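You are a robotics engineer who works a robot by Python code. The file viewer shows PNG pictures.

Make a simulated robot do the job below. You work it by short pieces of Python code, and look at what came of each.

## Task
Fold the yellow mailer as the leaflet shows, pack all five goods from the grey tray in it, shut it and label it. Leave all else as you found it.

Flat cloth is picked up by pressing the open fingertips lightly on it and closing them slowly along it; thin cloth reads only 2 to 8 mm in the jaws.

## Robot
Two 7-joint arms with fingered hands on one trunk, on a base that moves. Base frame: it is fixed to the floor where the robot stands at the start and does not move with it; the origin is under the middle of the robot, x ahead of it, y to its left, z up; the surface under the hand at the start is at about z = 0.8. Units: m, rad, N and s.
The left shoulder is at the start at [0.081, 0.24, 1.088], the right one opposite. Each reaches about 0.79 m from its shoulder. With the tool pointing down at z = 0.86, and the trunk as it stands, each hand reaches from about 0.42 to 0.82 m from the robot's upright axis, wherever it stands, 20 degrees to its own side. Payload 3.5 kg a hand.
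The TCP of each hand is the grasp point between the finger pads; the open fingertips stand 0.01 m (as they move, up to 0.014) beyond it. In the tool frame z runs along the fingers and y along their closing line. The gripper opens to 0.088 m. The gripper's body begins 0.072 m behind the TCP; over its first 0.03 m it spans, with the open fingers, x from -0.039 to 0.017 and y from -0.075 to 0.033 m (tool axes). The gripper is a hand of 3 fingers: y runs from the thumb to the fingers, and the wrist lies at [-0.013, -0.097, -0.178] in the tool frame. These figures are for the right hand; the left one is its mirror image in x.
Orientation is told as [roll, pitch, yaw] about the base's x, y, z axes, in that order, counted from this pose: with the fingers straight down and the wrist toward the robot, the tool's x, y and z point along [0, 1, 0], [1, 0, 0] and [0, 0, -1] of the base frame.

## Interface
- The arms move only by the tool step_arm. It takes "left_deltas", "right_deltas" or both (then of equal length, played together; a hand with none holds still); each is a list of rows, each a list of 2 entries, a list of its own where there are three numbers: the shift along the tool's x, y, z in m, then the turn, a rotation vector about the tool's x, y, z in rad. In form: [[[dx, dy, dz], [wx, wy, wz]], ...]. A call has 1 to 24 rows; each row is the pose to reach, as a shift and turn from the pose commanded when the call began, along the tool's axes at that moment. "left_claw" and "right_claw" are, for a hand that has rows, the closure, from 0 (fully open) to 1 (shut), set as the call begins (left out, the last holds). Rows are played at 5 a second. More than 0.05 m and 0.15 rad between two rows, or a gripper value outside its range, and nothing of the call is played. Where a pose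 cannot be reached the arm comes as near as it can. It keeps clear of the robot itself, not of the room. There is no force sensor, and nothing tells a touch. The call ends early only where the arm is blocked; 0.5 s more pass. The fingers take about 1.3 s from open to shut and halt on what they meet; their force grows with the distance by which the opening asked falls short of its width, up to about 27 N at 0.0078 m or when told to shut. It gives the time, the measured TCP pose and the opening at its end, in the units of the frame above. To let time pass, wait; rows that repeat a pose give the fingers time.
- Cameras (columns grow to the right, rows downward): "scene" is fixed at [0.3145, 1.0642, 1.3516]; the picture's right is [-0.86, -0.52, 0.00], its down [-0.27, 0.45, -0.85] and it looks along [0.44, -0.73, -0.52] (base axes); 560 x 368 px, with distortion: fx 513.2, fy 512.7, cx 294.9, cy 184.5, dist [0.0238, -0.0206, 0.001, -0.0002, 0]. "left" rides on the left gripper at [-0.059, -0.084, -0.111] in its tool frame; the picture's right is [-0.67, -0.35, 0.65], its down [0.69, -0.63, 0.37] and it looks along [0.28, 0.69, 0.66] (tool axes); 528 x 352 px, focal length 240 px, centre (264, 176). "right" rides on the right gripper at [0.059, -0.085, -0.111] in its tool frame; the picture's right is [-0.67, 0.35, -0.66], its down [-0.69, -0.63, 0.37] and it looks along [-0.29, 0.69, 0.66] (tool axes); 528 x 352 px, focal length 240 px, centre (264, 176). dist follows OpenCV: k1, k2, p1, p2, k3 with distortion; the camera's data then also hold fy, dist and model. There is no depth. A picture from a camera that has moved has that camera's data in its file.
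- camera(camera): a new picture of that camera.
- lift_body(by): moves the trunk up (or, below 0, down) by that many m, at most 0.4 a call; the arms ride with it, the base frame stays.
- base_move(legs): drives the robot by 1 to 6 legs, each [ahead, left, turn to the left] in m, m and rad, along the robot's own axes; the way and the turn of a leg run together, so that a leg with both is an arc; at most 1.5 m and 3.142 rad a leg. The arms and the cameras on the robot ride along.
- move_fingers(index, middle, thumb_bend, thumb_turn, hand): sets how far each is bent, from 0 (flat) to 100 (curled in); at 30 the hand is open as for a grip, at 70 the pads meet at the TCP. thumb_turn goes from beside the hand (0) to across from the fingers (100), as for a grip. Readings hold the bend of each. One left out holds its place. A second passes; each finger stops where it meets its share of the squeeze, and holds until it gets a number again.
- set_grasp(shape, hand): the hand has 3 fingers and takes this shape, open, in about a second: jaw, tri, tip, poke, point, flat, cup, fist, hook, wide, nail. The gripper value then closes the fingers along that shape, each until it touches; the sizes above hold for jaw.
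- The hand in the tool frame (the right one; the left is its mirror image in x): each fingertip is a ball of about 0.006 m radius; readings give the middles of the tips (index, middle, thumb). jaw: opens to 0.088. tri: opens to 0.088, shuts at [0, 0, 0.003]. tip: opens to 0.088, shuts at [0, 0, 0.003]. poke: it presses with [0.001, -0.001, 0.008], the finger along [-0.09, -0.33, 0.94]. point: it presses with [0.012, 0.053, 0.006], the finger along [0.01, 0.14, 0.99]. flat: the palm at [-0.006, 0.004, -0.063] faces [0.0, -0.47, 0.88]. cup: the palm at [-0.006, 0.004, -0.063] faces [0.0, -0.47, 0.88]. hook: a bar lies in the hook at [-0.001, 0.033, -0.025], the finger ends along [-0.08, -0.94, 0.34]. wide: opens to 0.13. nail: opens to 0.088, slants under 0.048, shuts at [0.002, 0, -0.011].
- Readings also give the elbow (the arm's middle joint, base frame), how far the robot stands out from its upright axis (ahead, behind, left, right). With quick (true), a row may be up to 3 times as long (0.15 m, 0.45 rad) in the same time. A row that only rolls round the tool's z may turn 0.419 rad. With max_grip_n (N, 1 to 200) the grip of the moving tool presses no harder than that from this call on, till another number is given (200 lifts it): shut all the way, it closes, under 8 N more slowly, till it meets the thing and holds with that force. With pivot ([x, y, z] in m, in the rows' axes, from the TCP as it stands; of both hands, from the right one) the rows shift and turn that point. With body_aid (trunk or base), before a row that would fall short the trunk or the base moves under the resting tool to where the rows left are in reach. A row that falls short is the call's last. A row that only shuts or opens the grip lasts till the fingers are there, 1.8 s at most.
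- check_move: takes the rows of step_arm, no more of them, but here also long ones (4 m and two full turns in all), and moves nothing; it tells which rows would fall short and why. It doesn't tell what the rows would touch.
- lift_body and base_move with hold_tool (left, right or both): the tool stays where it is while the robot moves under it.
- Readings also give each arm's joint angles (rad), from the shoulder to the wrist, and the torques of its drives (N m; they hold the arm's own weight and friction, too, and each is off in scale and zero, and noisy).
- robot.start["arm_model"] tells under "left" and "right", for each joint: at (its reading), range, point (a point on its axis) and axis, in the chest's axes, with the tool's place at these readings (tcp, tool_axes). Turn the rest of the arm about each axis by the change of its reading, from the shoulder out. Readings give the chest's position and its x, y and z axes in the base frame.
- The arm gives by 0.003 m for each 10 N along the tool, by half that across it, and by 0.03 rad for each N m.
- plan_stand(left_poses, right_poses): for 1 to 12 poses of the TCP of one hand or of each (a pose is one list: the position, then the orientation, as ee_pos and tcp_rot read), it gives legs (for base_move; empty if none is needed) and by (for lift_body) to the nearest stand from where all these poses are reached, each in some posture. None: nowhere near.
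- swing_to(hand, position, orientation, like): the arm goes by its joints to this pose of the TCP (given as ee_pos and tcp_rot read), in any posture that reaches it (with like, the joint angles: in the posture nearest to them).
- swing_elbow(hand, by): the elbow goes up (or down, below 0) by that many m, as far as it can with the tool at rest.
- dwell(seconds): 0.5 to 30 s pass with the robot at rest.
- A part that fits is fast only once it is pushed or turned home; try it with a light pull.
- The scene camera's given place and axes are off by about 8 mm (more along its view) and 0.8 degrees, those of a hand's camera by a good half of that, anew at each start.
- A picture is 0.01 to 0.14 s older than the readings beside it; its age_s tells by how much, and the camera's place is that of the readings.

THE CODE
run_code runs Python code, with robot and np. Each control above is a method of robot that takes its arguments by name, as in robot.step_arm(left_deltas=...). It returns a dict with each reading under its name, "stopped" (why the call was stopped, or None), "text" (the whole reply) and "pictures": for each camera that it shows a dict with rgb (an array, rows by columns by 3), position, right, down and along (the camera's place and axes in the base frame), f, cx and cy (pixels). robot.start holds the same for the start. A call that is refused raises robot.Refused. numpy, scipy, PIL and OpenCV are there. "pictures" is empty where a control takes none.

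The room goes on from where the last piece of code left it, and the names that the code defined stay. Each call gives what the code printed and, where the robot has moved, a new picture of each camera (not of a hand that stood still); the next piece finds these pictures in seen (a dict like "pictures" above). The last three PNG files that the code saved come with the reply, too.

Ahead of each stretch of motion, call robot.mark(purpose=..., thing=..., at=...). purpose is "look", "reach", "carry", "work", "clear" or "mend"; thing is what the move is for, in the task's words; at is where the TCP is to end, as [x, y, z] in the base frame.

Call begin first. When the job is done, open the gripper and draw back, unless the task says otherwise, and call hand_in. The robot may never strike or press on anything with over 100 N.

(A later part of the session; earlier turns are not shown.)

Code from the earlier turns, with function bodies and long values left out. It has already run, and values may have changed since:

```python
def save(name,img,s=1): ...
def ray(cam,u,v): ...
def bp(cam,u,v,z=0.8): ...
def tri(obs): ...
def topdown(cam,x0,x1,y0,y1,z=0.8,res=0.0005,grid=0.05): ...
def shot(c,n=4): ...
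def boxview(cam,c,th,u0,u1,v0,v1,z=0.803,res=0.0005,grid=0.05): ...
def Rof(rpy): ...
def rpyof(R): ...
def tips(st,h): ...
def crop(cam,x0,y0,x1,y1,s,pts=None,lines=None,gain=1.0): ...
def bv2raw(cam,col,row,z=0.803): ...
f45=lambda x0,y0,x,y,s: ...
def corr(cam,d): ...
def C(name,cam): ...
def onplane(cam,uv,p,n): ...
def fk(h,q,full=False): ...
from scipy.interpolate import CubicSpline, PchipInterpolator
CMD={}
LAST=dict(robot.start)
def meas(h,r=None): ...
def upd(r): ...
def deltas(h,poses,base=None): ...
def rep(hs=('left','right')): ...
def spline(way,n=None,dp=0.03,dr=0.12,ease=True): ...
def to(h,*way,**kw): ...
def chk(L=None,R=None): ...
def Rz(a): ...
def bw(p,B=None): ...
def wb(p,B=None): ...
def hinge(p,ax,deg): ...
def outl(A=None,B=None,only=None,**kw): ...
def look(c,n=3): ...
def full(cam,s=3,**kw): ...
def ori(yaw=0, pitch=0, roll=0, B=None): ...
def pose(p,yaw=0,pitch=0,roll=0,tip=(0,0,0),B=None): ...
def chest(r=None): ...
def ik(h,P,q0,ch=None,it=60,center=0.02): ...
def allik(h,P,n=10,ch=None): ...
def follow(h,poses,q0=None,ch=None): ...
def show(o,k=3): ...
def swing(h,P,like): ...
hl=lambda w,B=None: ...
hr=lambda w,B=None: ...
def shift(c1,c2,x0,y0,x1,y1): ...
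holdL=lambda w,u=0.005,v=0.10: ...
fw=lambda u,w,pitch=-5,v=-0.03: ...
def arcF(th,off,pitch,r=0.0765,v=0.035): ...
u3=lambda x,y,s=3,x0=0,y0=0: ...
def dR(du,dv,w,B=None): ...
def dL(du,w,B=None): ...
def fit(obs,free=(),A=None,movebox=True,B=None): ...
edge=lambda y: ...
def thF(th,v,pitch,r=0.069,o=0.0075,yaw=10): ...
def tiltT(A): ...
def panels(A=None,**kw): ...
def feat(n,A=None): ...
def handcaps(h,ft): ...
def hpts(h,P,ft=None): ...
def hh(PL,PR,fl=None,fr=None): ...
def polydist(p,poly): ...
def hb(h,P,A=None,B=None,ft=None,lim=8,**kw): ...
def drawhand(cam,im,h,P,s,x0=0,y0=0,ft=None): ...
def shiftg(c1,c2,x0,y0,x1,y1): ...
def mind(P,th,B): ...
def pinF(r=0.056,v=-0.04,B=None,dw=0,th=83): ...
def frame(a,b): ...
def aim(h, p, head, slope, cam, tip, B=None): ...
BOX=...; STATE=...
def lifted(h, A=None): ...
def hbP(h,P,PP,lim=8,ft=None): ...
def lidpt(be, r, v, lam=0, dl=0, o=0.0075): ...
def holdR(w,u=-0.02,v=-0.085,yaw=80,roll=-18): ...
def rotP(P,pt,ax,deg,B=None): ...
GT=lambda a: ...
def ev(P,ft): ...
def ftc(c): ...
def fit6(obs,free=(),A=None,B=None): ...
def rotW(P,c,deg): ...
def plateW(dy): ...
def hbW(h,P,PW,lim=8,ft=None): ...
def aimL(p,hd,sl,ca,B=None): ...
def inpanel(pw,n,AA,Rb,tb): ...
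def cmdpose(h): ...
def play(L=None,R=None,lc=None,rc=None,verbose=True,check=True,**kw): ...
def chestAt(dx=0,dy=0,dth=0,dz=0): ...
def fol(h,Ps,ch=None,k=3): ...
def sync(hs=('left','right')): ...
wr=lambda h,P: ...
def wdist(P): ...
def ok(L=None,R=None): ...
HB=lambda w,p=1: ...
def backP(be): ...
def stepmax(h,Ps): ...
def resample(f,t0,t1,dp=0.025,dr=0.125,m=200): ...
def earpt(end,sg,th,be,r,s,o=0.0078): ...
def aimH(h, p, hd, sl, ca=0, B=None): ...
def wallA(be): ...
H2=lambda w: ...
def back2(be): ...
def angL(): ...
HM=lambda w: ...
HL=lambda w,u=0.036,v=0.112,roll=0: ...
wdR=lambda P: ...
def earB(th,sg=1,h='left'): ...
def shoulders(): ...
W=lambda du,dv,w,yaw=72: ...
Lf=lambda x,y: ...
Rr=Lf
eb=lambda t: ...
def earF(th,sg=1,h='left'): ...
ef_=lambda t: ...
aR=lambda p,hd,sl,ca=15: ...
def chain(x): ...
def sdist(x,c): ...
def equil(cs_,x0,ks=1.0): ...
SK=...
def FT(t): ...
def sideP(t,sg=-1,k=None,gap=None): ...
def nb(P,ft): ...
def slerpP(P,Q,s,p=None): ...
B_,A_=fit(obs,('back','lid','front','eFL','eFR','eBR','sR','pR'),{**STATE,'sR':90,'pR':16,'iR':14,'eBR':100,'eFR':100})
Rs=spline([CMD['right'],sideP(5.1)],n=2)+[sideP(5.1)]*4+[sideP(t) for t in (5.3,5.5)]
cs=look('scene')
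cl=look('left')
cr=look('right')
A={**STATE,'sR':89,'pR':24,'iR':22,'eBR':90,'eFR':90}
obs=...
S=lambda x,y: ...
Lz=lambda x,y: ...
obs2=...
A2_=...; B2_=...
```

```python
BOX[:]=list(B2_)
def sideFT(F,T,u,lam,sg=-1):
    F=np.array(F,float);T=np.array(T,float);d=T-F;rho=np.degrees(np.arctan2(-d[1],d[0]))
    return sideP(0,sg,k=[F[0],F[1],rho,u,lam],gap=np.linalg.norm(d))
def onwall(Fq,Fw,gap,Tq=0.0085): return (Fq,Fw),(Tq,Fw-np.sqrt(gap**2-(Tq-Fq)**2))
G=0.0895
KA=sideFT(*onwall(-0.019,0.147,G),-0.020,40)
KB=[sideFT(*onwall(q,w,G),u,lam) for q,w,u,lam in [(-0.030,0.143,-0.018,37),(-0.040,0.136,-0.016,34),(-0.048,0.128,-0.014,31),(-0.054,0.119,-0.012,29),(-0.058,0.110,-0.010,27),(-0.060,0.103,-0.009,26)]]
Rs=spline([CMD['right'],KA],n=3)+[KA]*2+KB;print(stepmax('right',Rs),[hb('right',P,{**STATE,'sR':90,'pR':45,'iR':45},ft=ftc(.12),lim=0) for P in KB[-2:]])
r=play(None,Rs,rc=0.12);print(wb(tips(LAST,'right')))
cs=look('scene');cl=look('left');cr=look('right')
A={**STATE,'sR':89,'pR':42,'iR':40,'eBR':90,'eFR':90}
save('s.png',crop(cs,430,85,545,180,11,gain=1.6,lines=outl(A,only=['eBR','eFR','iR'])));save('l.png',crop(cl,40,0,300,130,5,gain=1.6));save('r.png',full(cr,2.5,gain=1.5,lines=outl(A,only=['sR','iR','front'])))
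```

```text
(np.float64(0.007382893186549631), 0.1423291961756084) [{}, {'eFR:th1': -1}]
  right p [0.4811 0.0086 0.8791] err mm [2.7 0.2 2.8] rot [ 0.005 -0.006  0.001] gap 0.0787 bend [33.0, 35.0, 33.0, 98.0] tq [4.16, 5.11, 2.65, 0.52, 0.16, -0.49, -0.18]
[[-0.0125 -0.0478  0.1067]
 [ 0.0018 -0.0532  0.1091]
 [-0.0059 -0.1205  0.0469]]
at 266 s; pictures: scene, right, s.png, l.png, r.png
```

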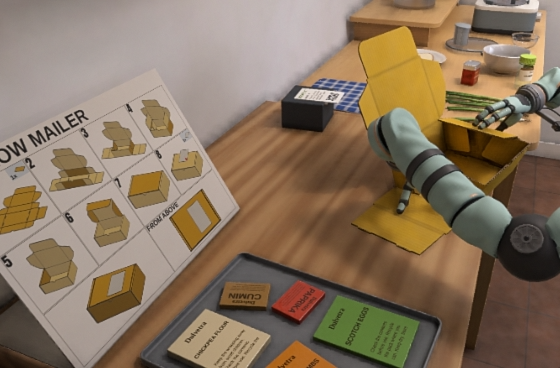

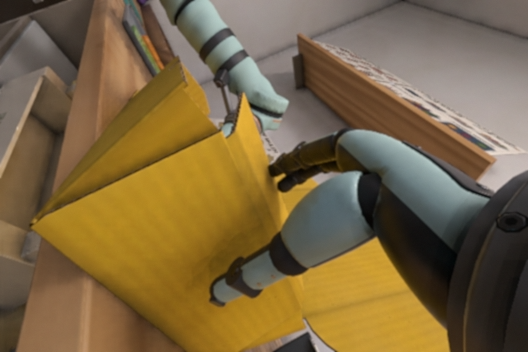

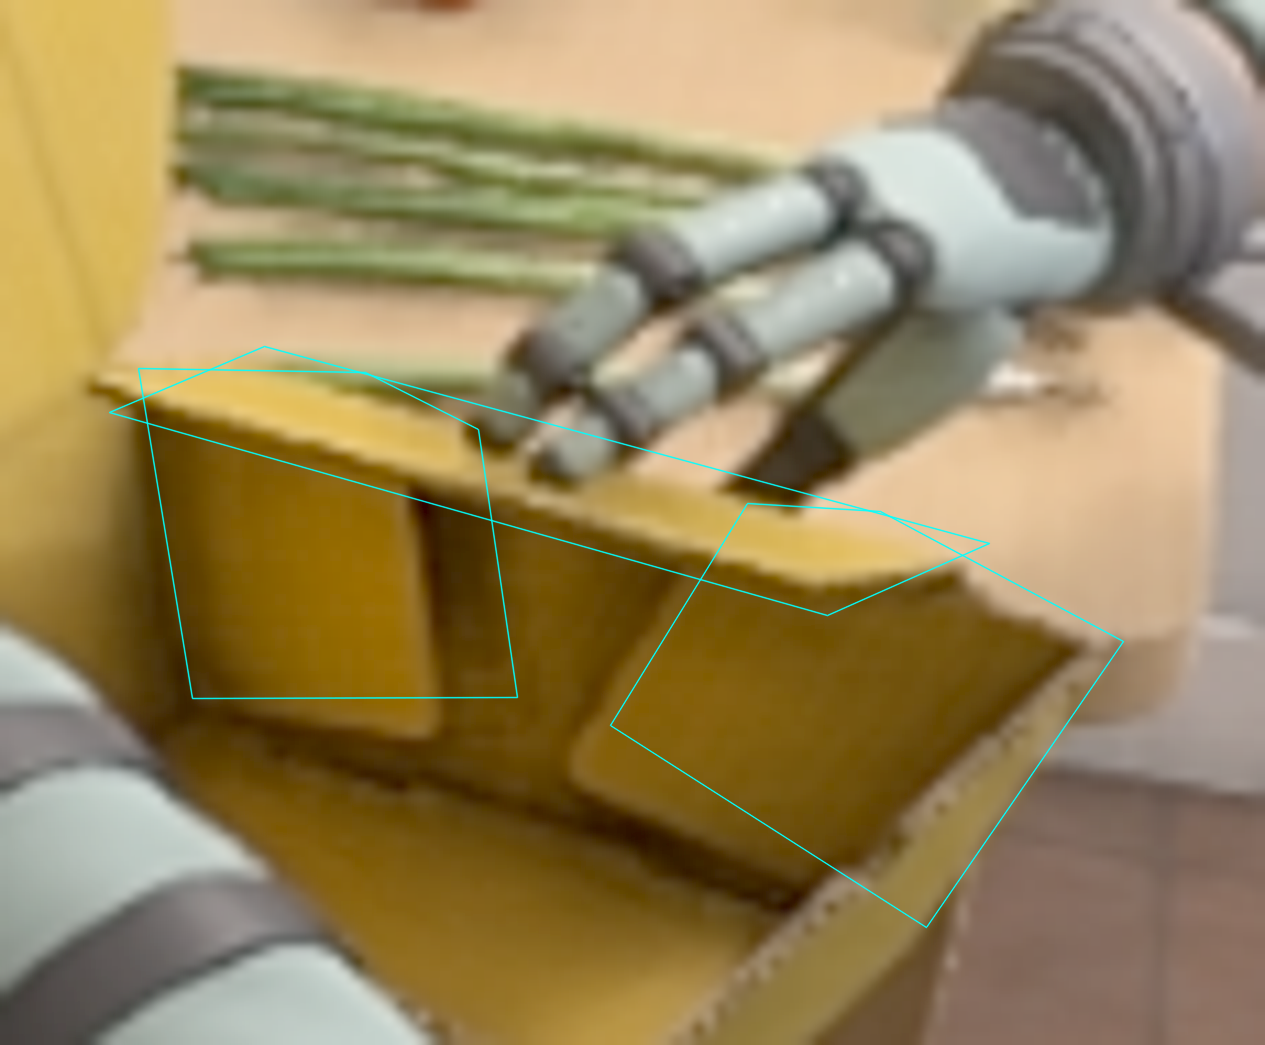

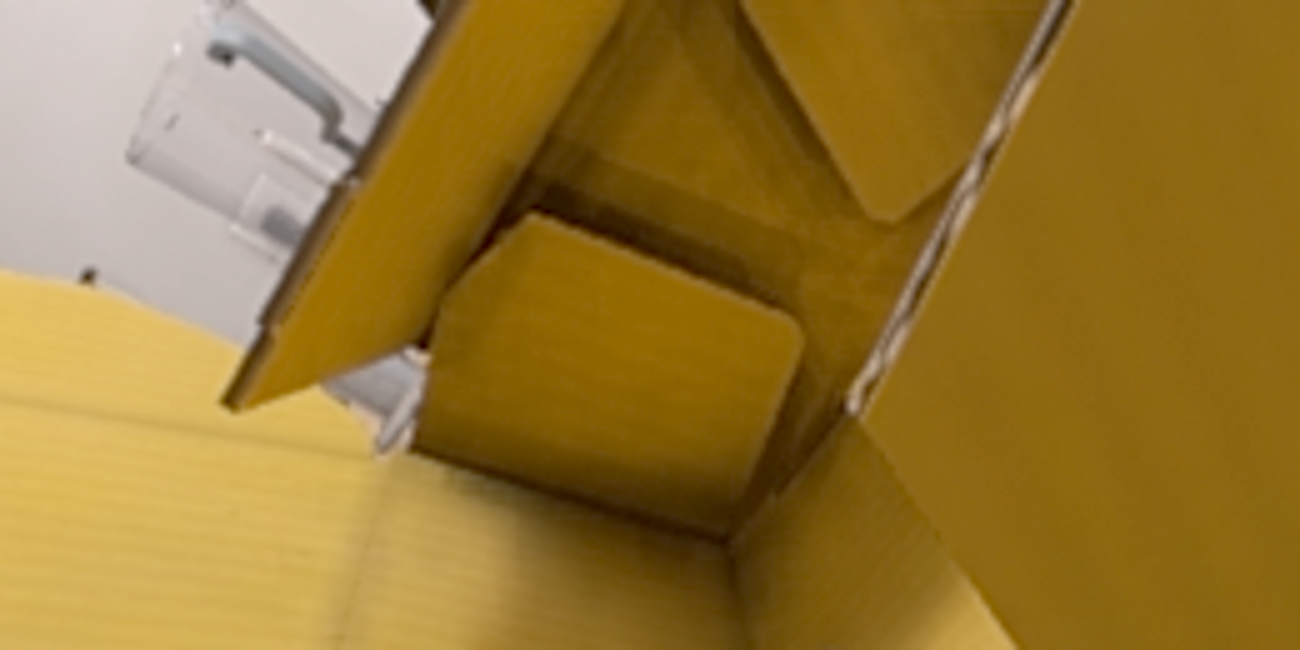

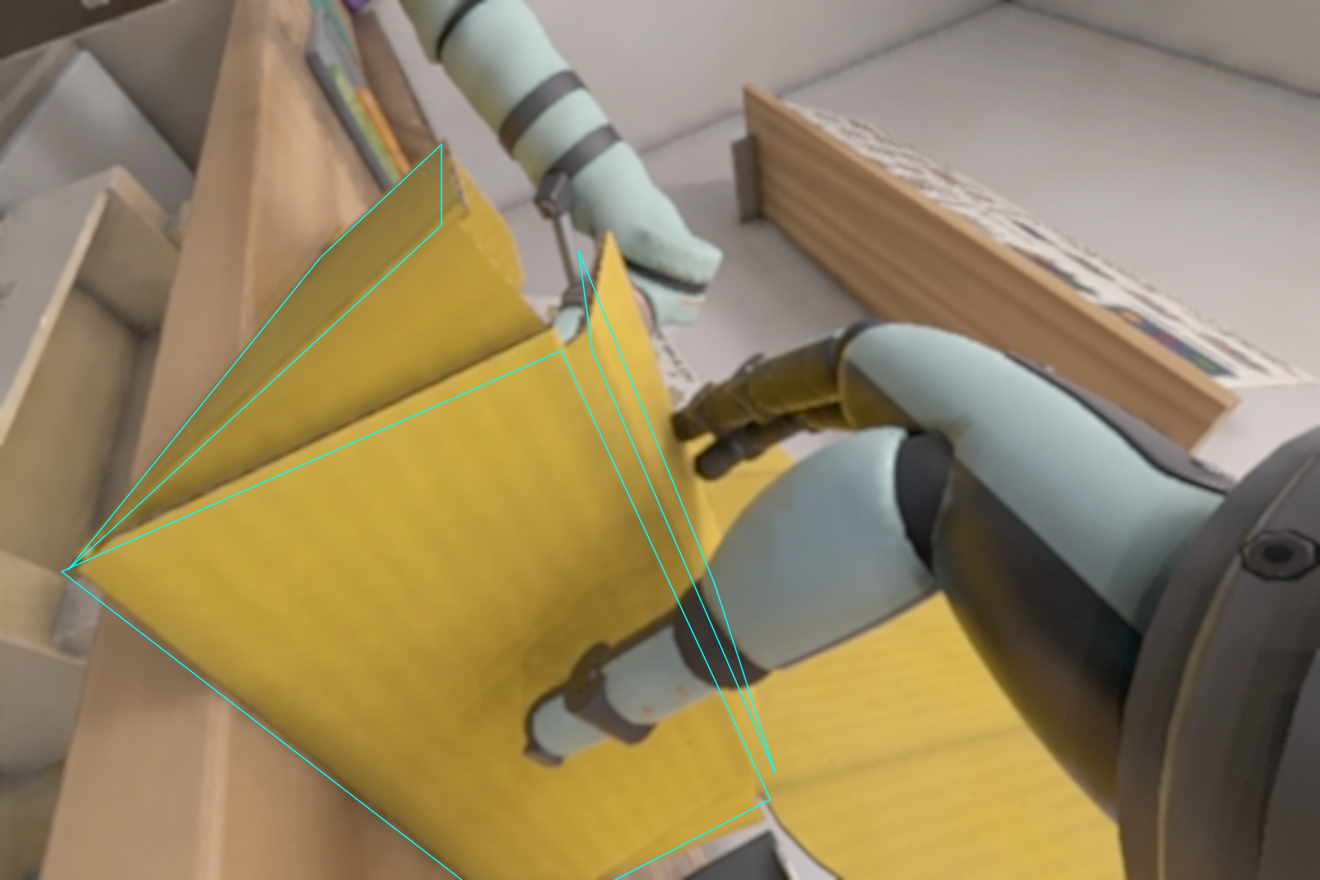

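```python
import inspect
S=look('scene');Lc=look('left');Rc=look('right')
save('a.png',full(S,2.5));save('b.png',full(Rc,2.5));save('c.png',full(Lc,2.5))
rep()
for h in('left','right'): print(h,np.round(wb(tips(LAST,h)),4))
```

```text
left p [0.5509 0.2092 0.7979] err mm [ 1.1 -1.1  5.4] rot [-0.016 -0.005  0.004] gap 0.1259 bend [15.0, 17.0, 0.0, 100.0] tq [8.24, 5.51, 2.17, 0.95, -0.79, -0.67, 0.1]
  right p [0.4811 0.0086 0.8791] err mm [2.7 0.2 2.8] rot [ 0.005 -0.006  0.001] gap 0.0787 bend [33.0, 35.0, 33.0, 98.0] tq [4.16, 5.11, 2.65, 0.52, 0.16, -0.49, -0.18]
left [[0.023  0.0546 0.009 ]
 [0.039  0.0553 0.0081]
 [0.0193 0.1925 0.0077]]
right [[-0.0125 -0.0478  0.1067]
 [ 0.0018 -0.0532  0.1091]
 [-0.0059 -0.1205  0.0469]]
at 266 s; pictures: a.png, b.png, c.png
```

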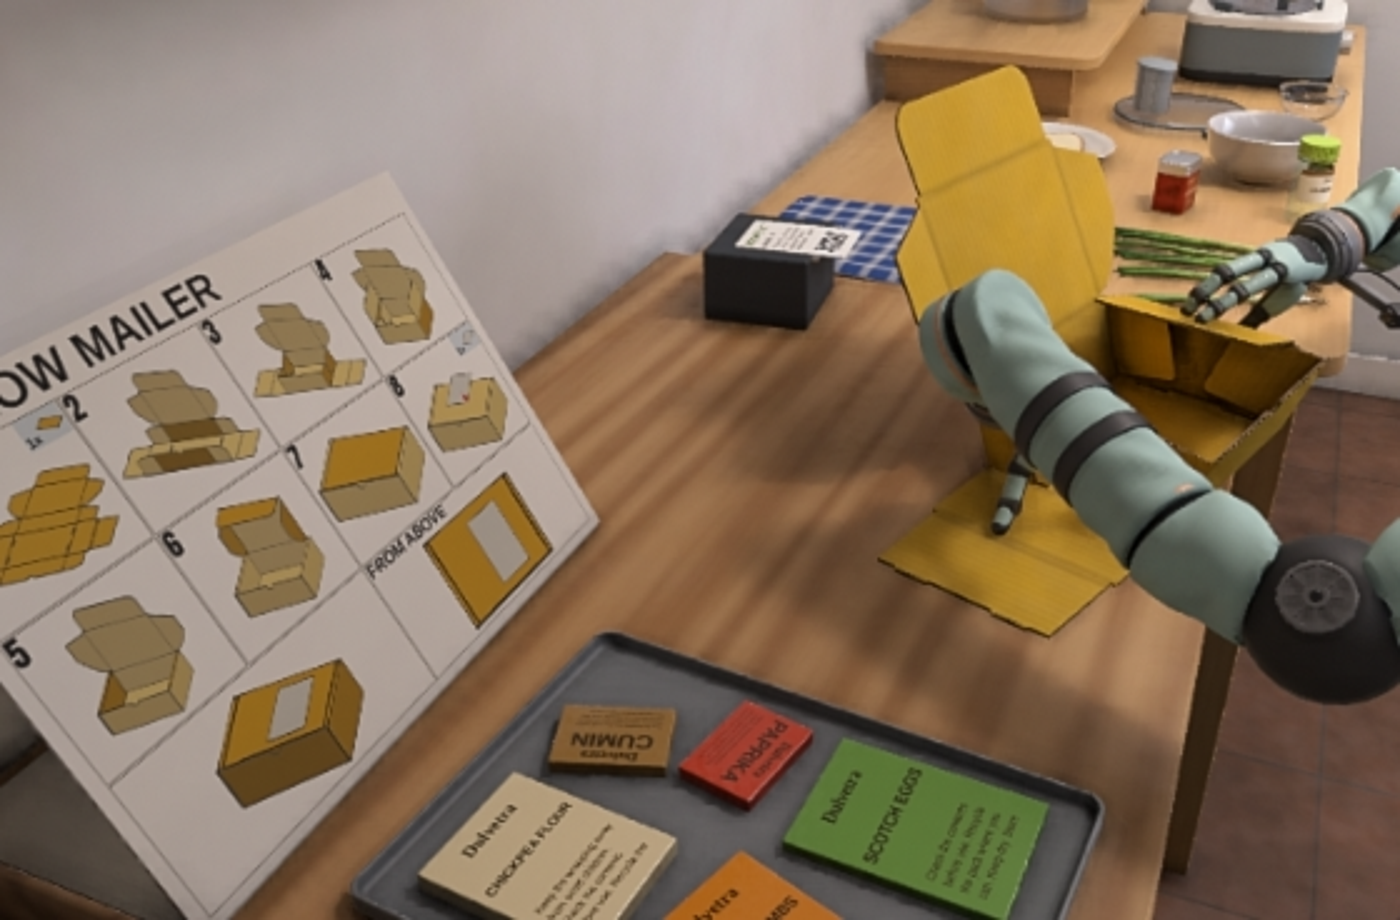

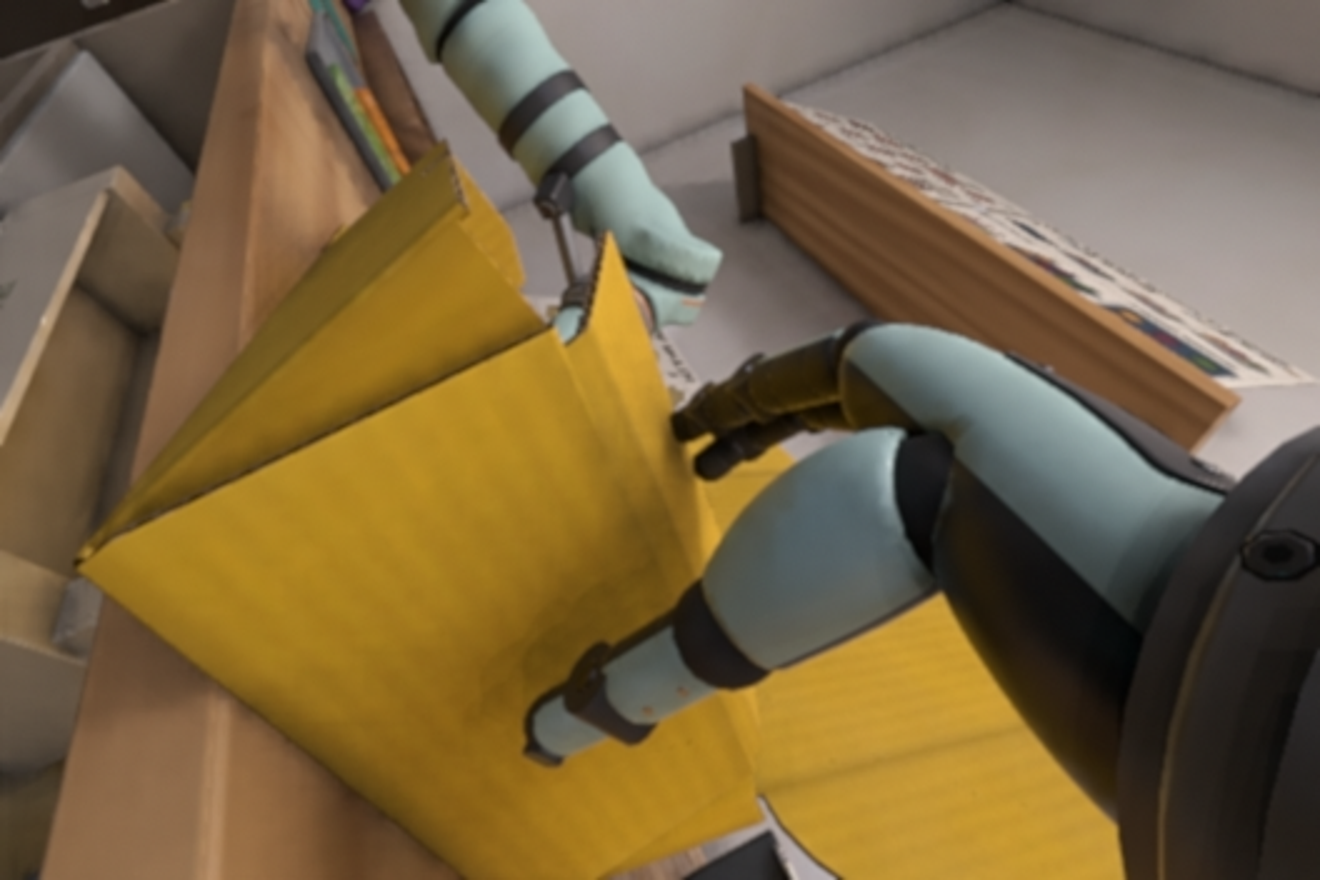

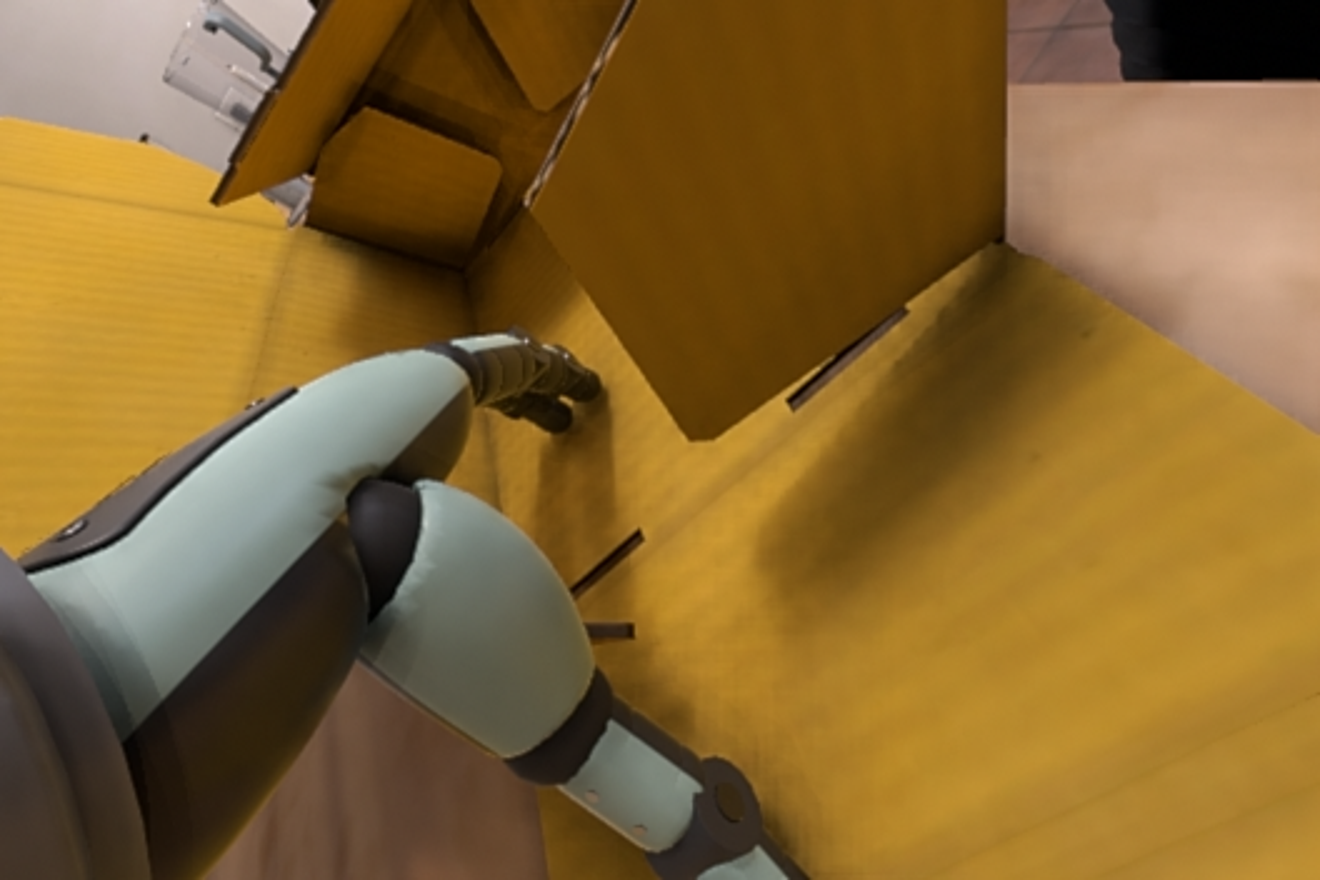

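```python
save('a.png',crop(S,410,80,550,210,9,gain=1.5));save('b.png',crop(Lc,60,0,290,130,6,gain=1.7))
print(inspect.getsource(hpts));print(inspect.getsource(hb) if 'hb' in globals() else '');print(SK)
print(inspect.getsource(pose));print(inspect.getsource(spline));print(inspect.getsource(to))
```

```text
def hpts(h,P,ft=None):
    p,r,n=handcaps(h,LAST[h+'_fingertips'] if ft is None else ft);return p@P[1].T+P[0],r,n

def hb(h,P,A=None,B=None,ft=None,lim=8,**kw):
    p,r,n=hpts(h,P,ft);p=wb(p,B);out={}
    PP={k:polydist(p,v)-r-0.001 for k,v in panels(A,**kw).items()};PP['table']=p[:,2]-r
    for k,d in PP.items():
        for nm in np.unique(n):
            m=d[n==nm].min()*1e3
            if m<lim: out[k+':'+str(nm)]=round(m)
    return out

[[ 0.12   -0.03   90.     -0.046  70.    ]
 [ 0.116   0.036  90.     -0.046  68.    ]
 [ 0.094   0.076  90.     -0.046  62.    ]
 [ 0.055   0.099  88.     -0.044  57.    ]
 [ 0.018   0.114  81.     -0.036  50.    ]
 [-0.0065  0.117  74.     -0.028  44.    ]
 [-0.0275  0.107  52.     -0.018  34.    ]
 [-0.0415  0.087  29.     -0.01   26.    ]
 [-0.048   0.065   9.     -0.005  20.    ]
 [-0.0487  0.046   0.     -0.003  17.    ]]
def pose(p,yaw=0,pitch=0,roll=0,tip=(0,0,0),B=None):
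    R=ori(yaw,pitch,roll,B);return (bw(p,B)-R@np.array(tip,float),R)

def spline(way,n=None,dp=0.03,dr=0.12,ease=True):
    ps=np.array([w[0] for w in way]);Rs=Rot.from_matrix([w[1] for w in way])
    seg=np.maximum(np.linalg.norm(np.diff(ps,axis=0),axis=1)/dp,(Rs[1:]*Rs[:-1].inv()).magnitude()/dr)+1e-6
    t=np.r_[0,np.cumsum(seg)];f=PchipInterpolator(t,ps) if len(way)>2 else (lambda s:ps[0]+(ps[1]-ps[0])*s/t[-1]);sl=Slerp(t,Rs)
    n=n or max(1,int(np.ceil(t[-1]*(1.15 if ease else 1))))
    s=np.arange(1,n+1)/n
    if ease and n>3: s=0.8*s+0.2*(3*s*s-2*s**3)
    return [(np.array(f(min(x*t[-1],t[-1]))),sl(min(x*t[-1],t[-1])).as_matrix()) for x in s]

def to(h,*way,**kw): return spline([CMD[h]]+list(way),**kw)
at 266 s; pictures: a.png, b.png
```

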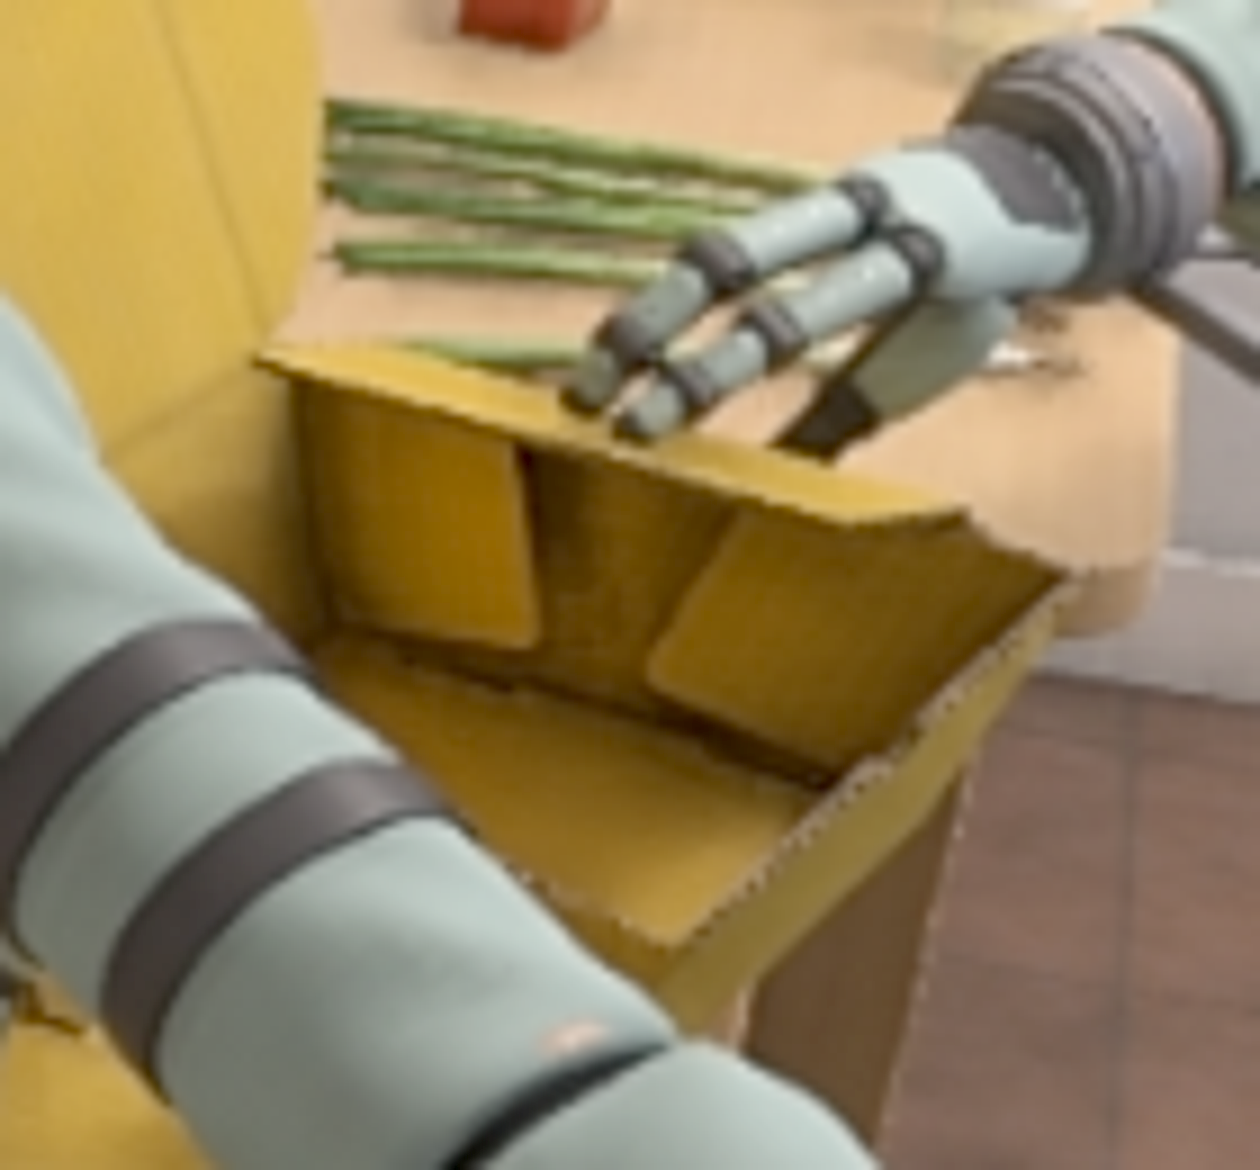

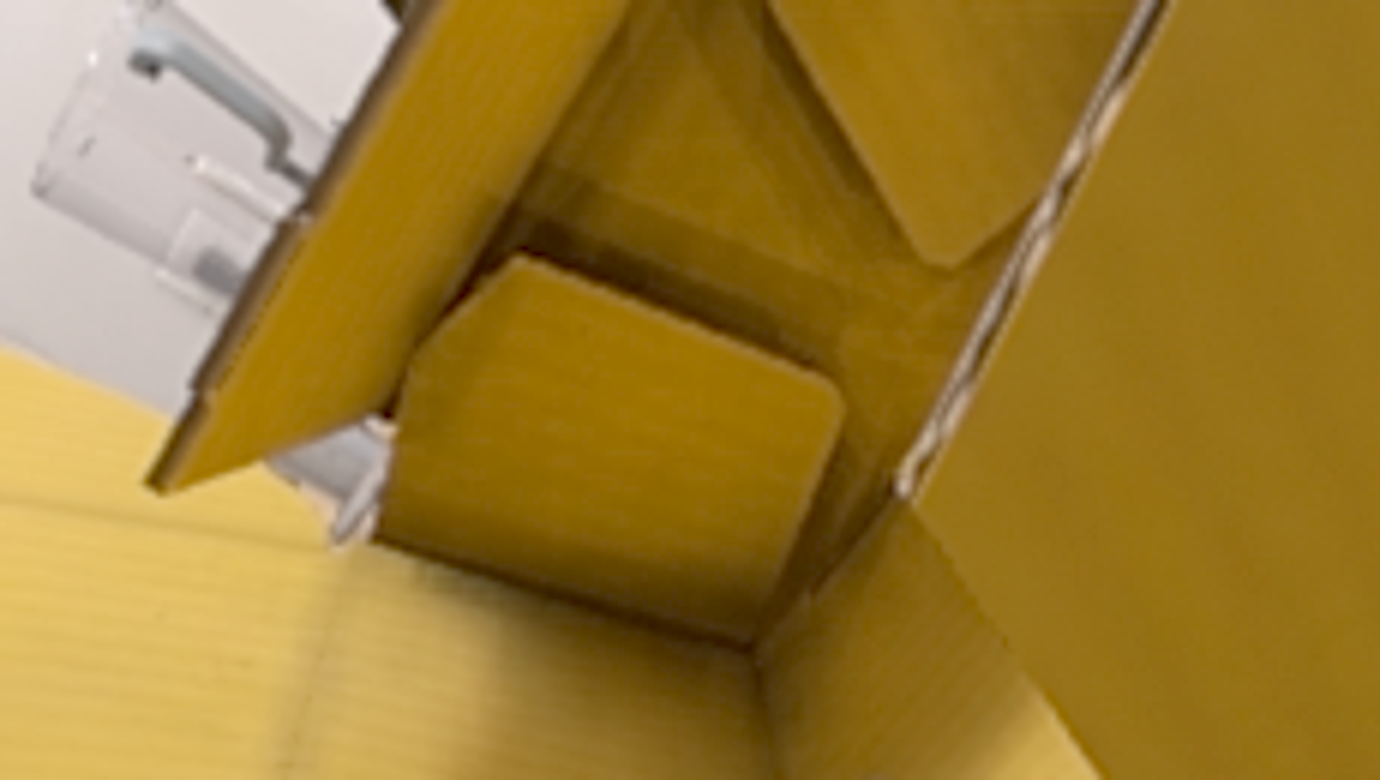

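```python
def rollto(h,F,gap,u,lam,Tq=0.0085,sg=-1,n=None,**kw):
    P=sideFT(*onwall(F[0],F[1],gap,Tq),u,lam,sg)
    c=(0.0995-gap)/0.086
    rows=to(h,P,n=n,dp=0.012,dr=0.13,ease=False)
    print('claw',round(c,2),'rows',len(rows),'T',np.round(onwall(F[0],F[1],gap,Tq)[1],4))
    return play(**{('R' if h=='right' else 'L'):rows,('rc' if h=='right' else 'lc'):c},**kw)
P1=sideFT(*onwall(-0.060,0.089,0.078),-0.008,25);P2=sideFT(*onwall(-0.056,0.075,0.067),-0.006,23)
print(ok(R=to('right',P1,P2)),wdR(P1),wdR(P2),nb(P2,ftc(0.39)))
robot.mark(purpose='work',thing='right inner wall of the yellow mailer',at=[float(x) for x in P2[0]])
rollto('right',(-0.060,0.089),0.078,-0.008,25)
print(np.round(wb(tips(LAST,'right')),4))
S=look('scene');Lc=look('left');Rc=look('right')
save('a.png',crop(S,410,80,550,210,7,gain=1.5));save('b.png',crop(Lc,60,0,290,130,5,gain=1.7))
```

```text
OK 0.3567324985976416 0.3613567295604074 (136, 48)
claw 0.25 rows 2 T [0.0085 0.0517]
  right p [0.4797 0.0088 0.8787] err mm [0.2 0.2 6. ] rot [ 0.02  -0.009  0.002] gap 0.0648 bend [37.0, 41.0, 57.0, 99.0] tq [2.97, 3.61, -0.76, -0.95, 0.26, -0.97, -0.21]
[[-0.012  -0.0478  0.097 ]
 [ 0.0016 -0.055   0.0991]
 [-0.0074 -0.1091  0.0623]]
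at 267 s; pictures: scene, right, a.png, b.png
```

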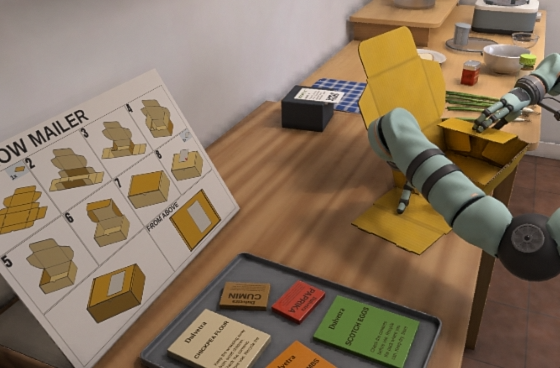

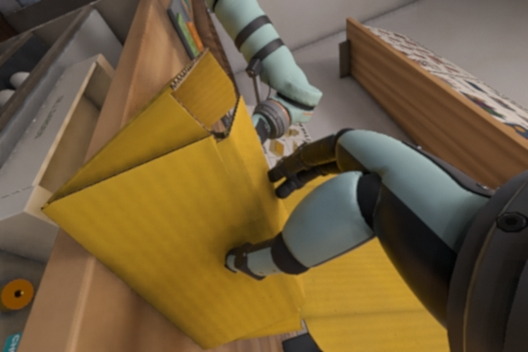

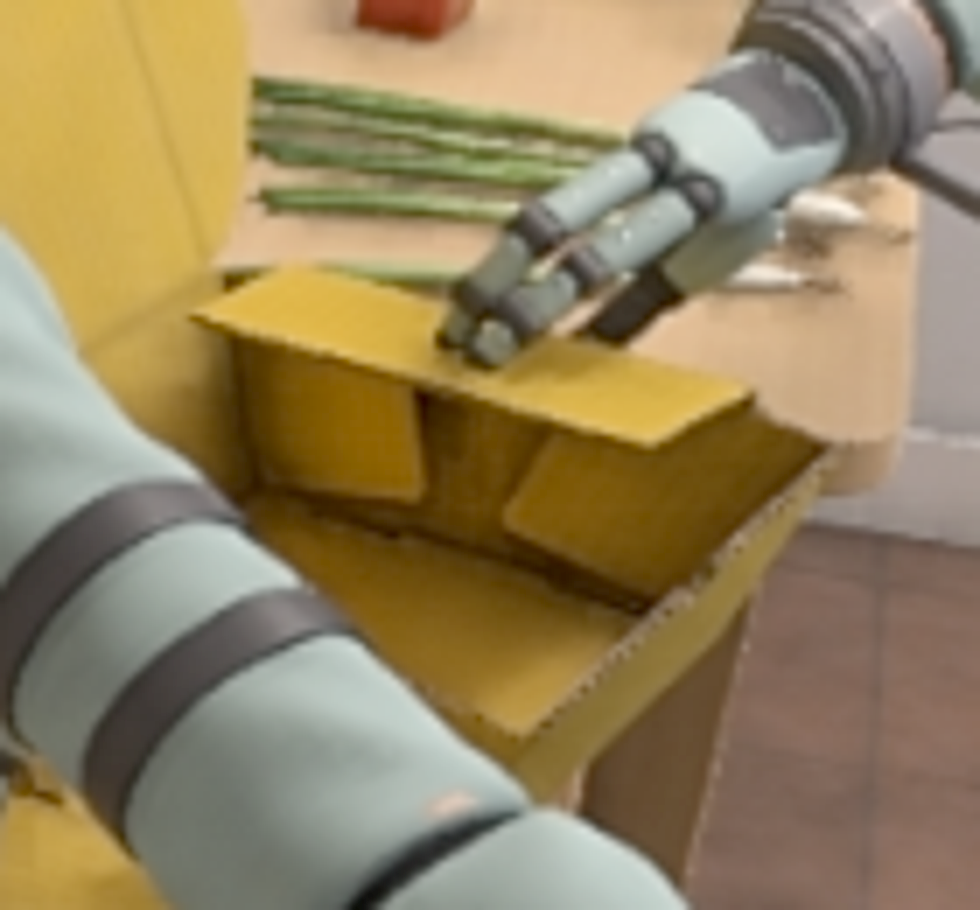

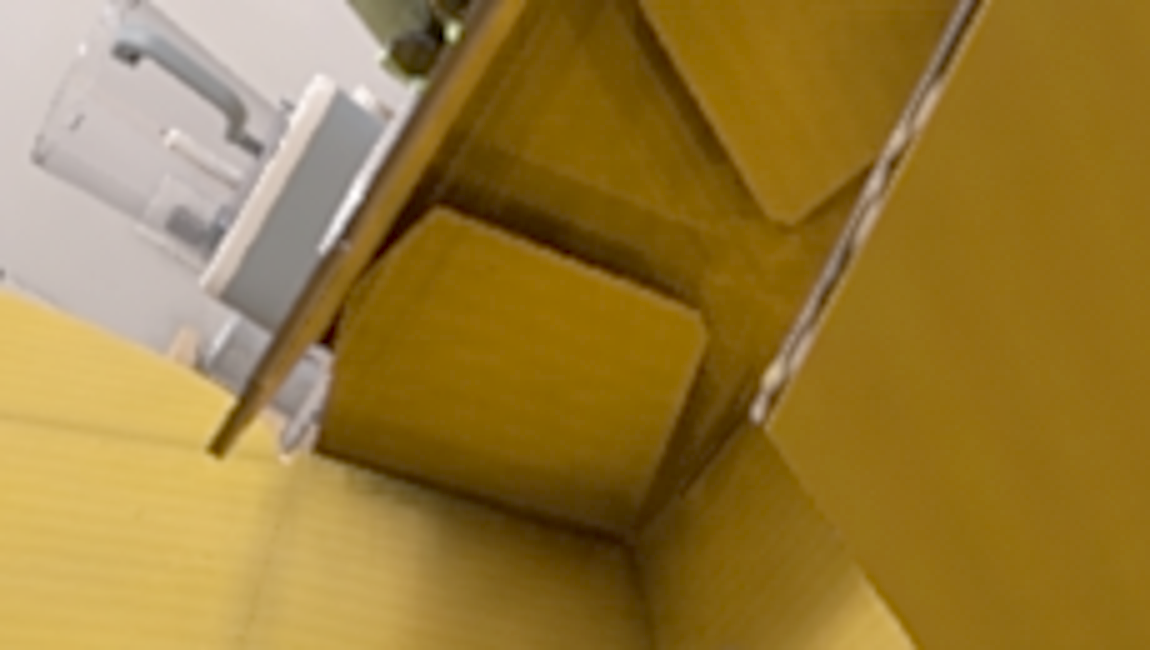

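```python
A={**STATE,'front':71,'back':73,'eFR':112,'eBR':112,'sR':100,'pR':-10+0,'iR':0}
A.update(sR=100,pR=30,iR=45)
on=['front','back','eFR','eBR','sR','pR','iR','base']
save('a.png',crop(S,410,90,550,210,8,gain=1.5,lines=outl(A,only=on)));save('b.png',crop(Lc,60,0,290,130,5,gain=1.7,lines=outl(A,only=on)))
save('c.png',crop(Rc,20,20,360,352,3.4,gain=1.2,lines=outl(A,only=on)))
```

```text
at 267 s; pictures: a.png, b.png, c.png
```

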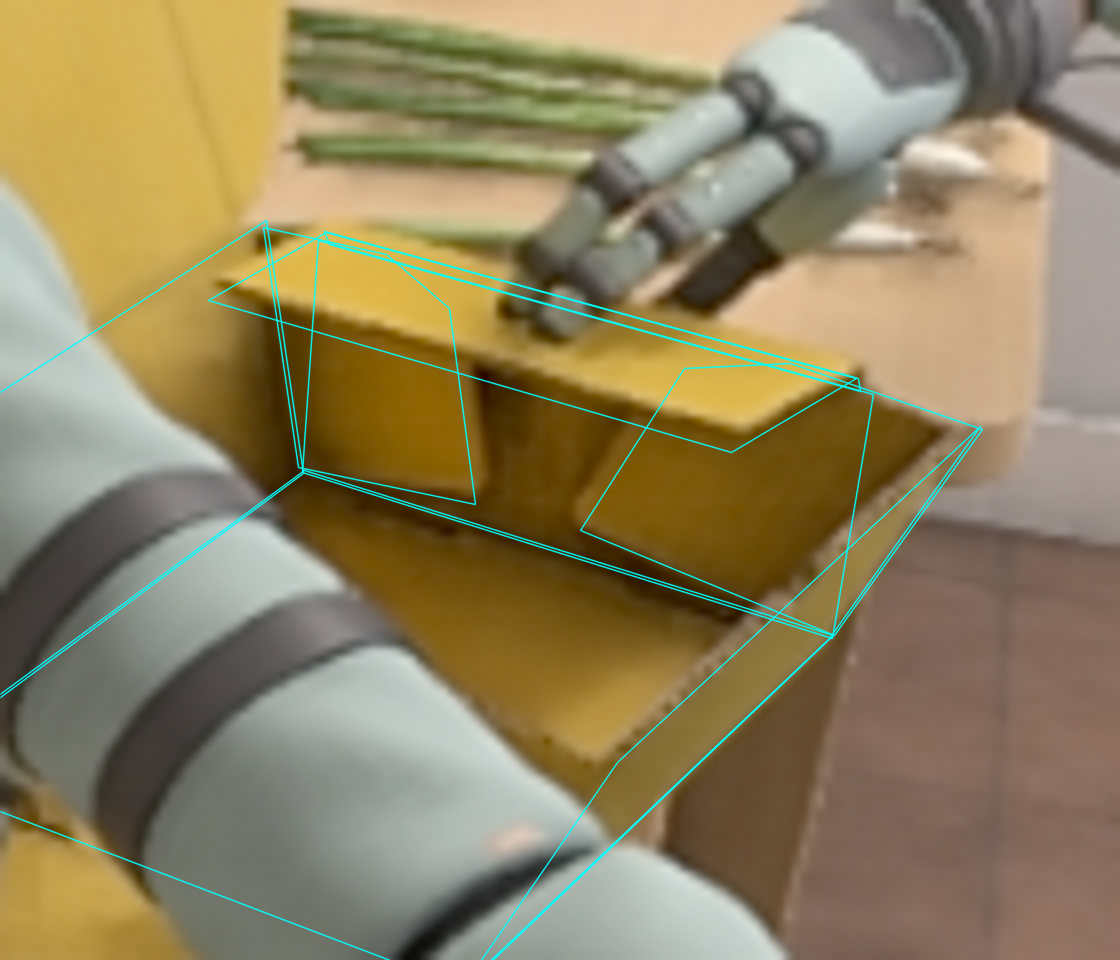

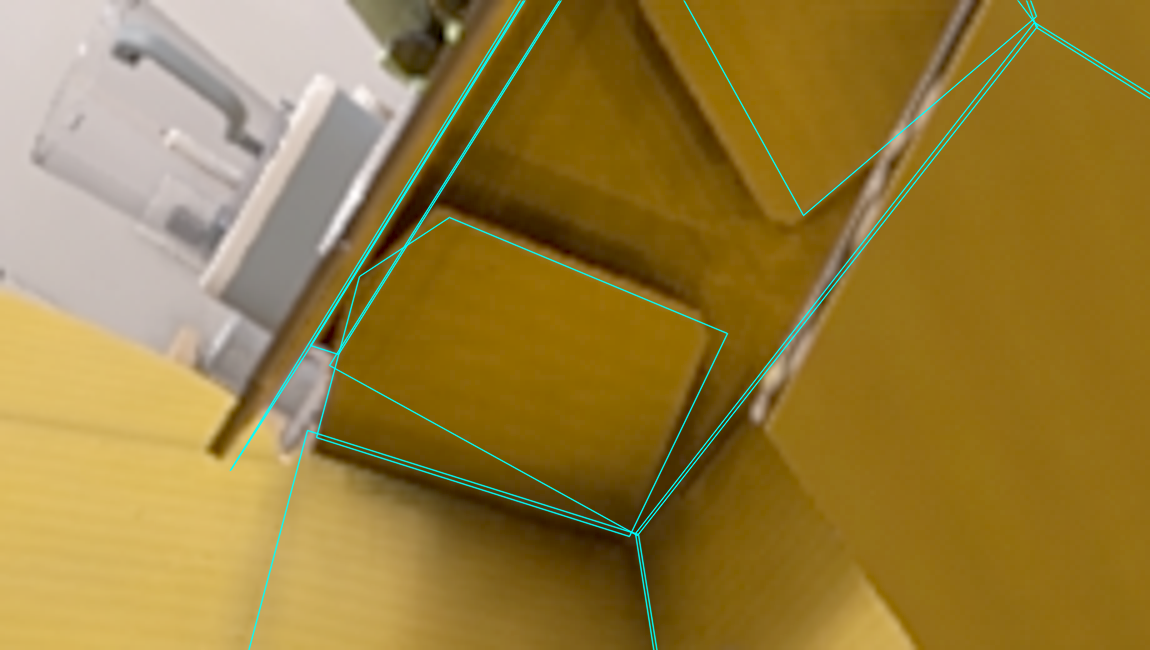

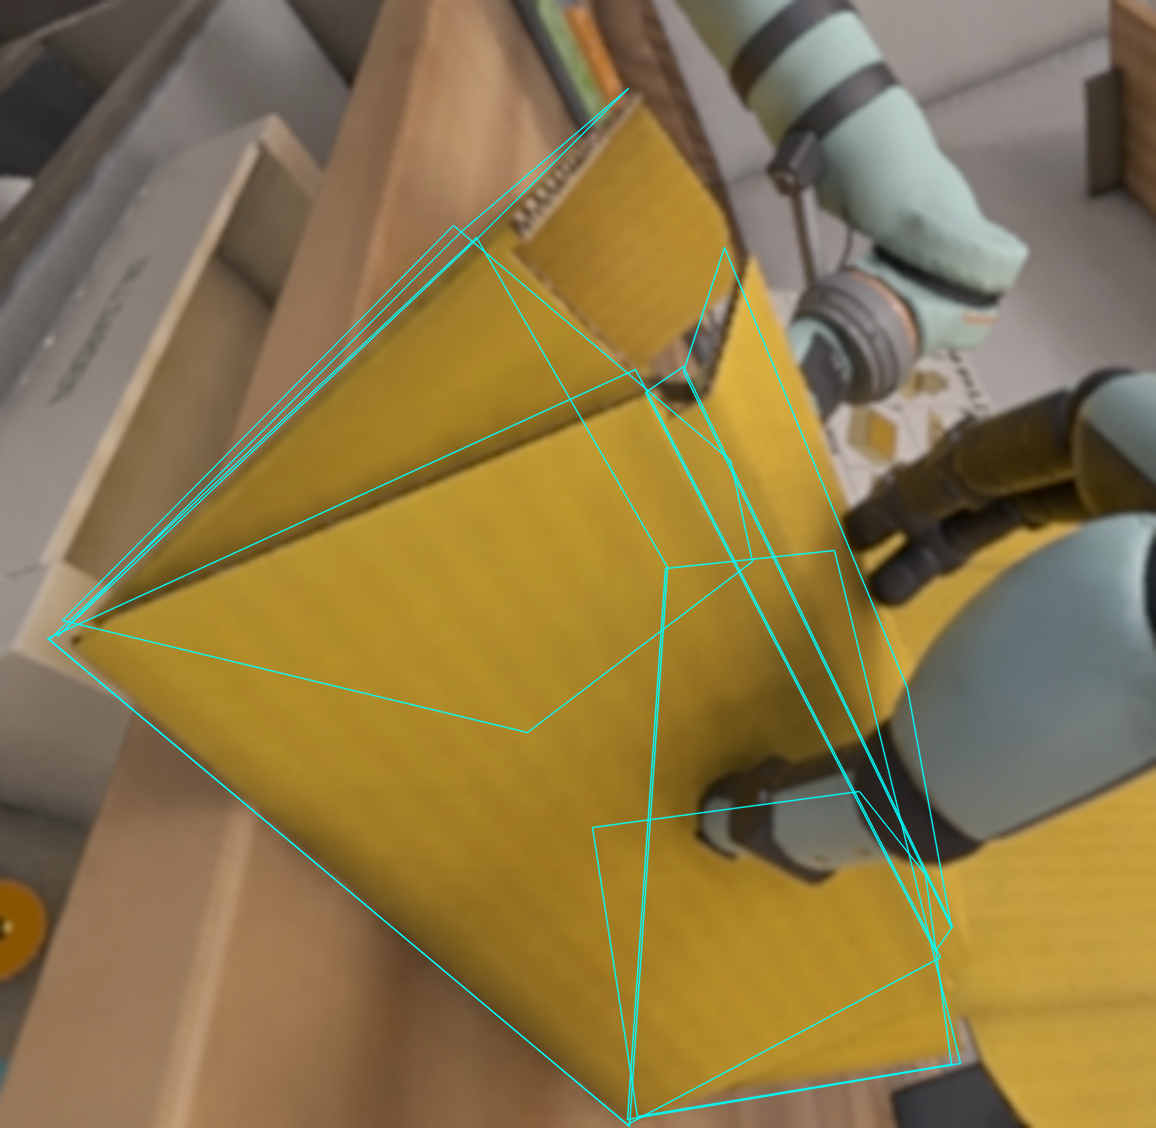

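```python
STATE.update(front=73,back=71,eFR=112,eBR=112,sR=100,pR=30,iR=40)
PL=meas('left');print('L tcp box',wb(PL[0]),np.round(Rz(-BOX[2])@PL[1],2))
for th in (71,80,90):
    print(th,hb('left',PL,{**STATE,'back':th},lim=12))
print(np.round(panels(STATE)['eBL'],3))
print(hb('right',meas('right'),STATE,lim=12))
save('a.png',crop(S,350,100,500,260,7,gain=1.5,lines=outl(STATE,only=['back','eBL','eFL','dL','lid'])))
save('c.png',full(Lc,2.5,lines=outl(STATE,only=['back','eBL','eFL','dL','base'])))
```

```text
L tcp box [ 0.024   0.123  -0.0017] [[ 1.    0.06  0.01]
 [ 0.06 -1.   -0.02]
 [ 0.01  0.02 -1.  ]]
71 {'base:ix2': 12, 'base:ix3': 0, 'base:mid2': 11, 'base:mid3': -1, 'eBL:palm': -7, 'eBL:th1': -1, 'sL:th3': -1, 'pL:th3': -2, 'iL:th3': 1, 'table:ix3': 3, 'table:mid3': 3, 'table:th3': 2}
80 {'base:ix2': 12, 'base:ix3': 0, 'base:mid2': 11, 'base:mid3': -1, 'eBL:palm': -8, 'eBL:th1': -5, 'sL:th3': -1, 'pL:th3': -2, 'iL:th3': 1, 'table:ix3': 3, 'table:mid3': 3, 'table:th3': 2}
90 {'base:ix2': 12, 'base:ix3': 0, 'base:mid2': 11, 'base:mid3': -1, 'eBL:palm': -7, 'eBL:th1': 0, 'sL:th3': -1, 'pL:th3': -2, 'iL:th3': 1, 'dL:ring': 10, 'dL:wrist': 12, 'table:ix3': 3, 'table:mid3': 3, 'table:th3': 2}
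[[0.078 0.11  0.004]
 [0.016 0.14  0.025]
 [0.035 0.14  0.079]
 [0.058 0.131 0.084]
 [0.101 0.11  0.073]]
{'sR:th3': 1, 'iR:ix2': 7, 'iR:ix3': -3, 'iR:mid2': 11, 'iR:mid3': 1}
at 267 s; pictures: a.png, c.png
```

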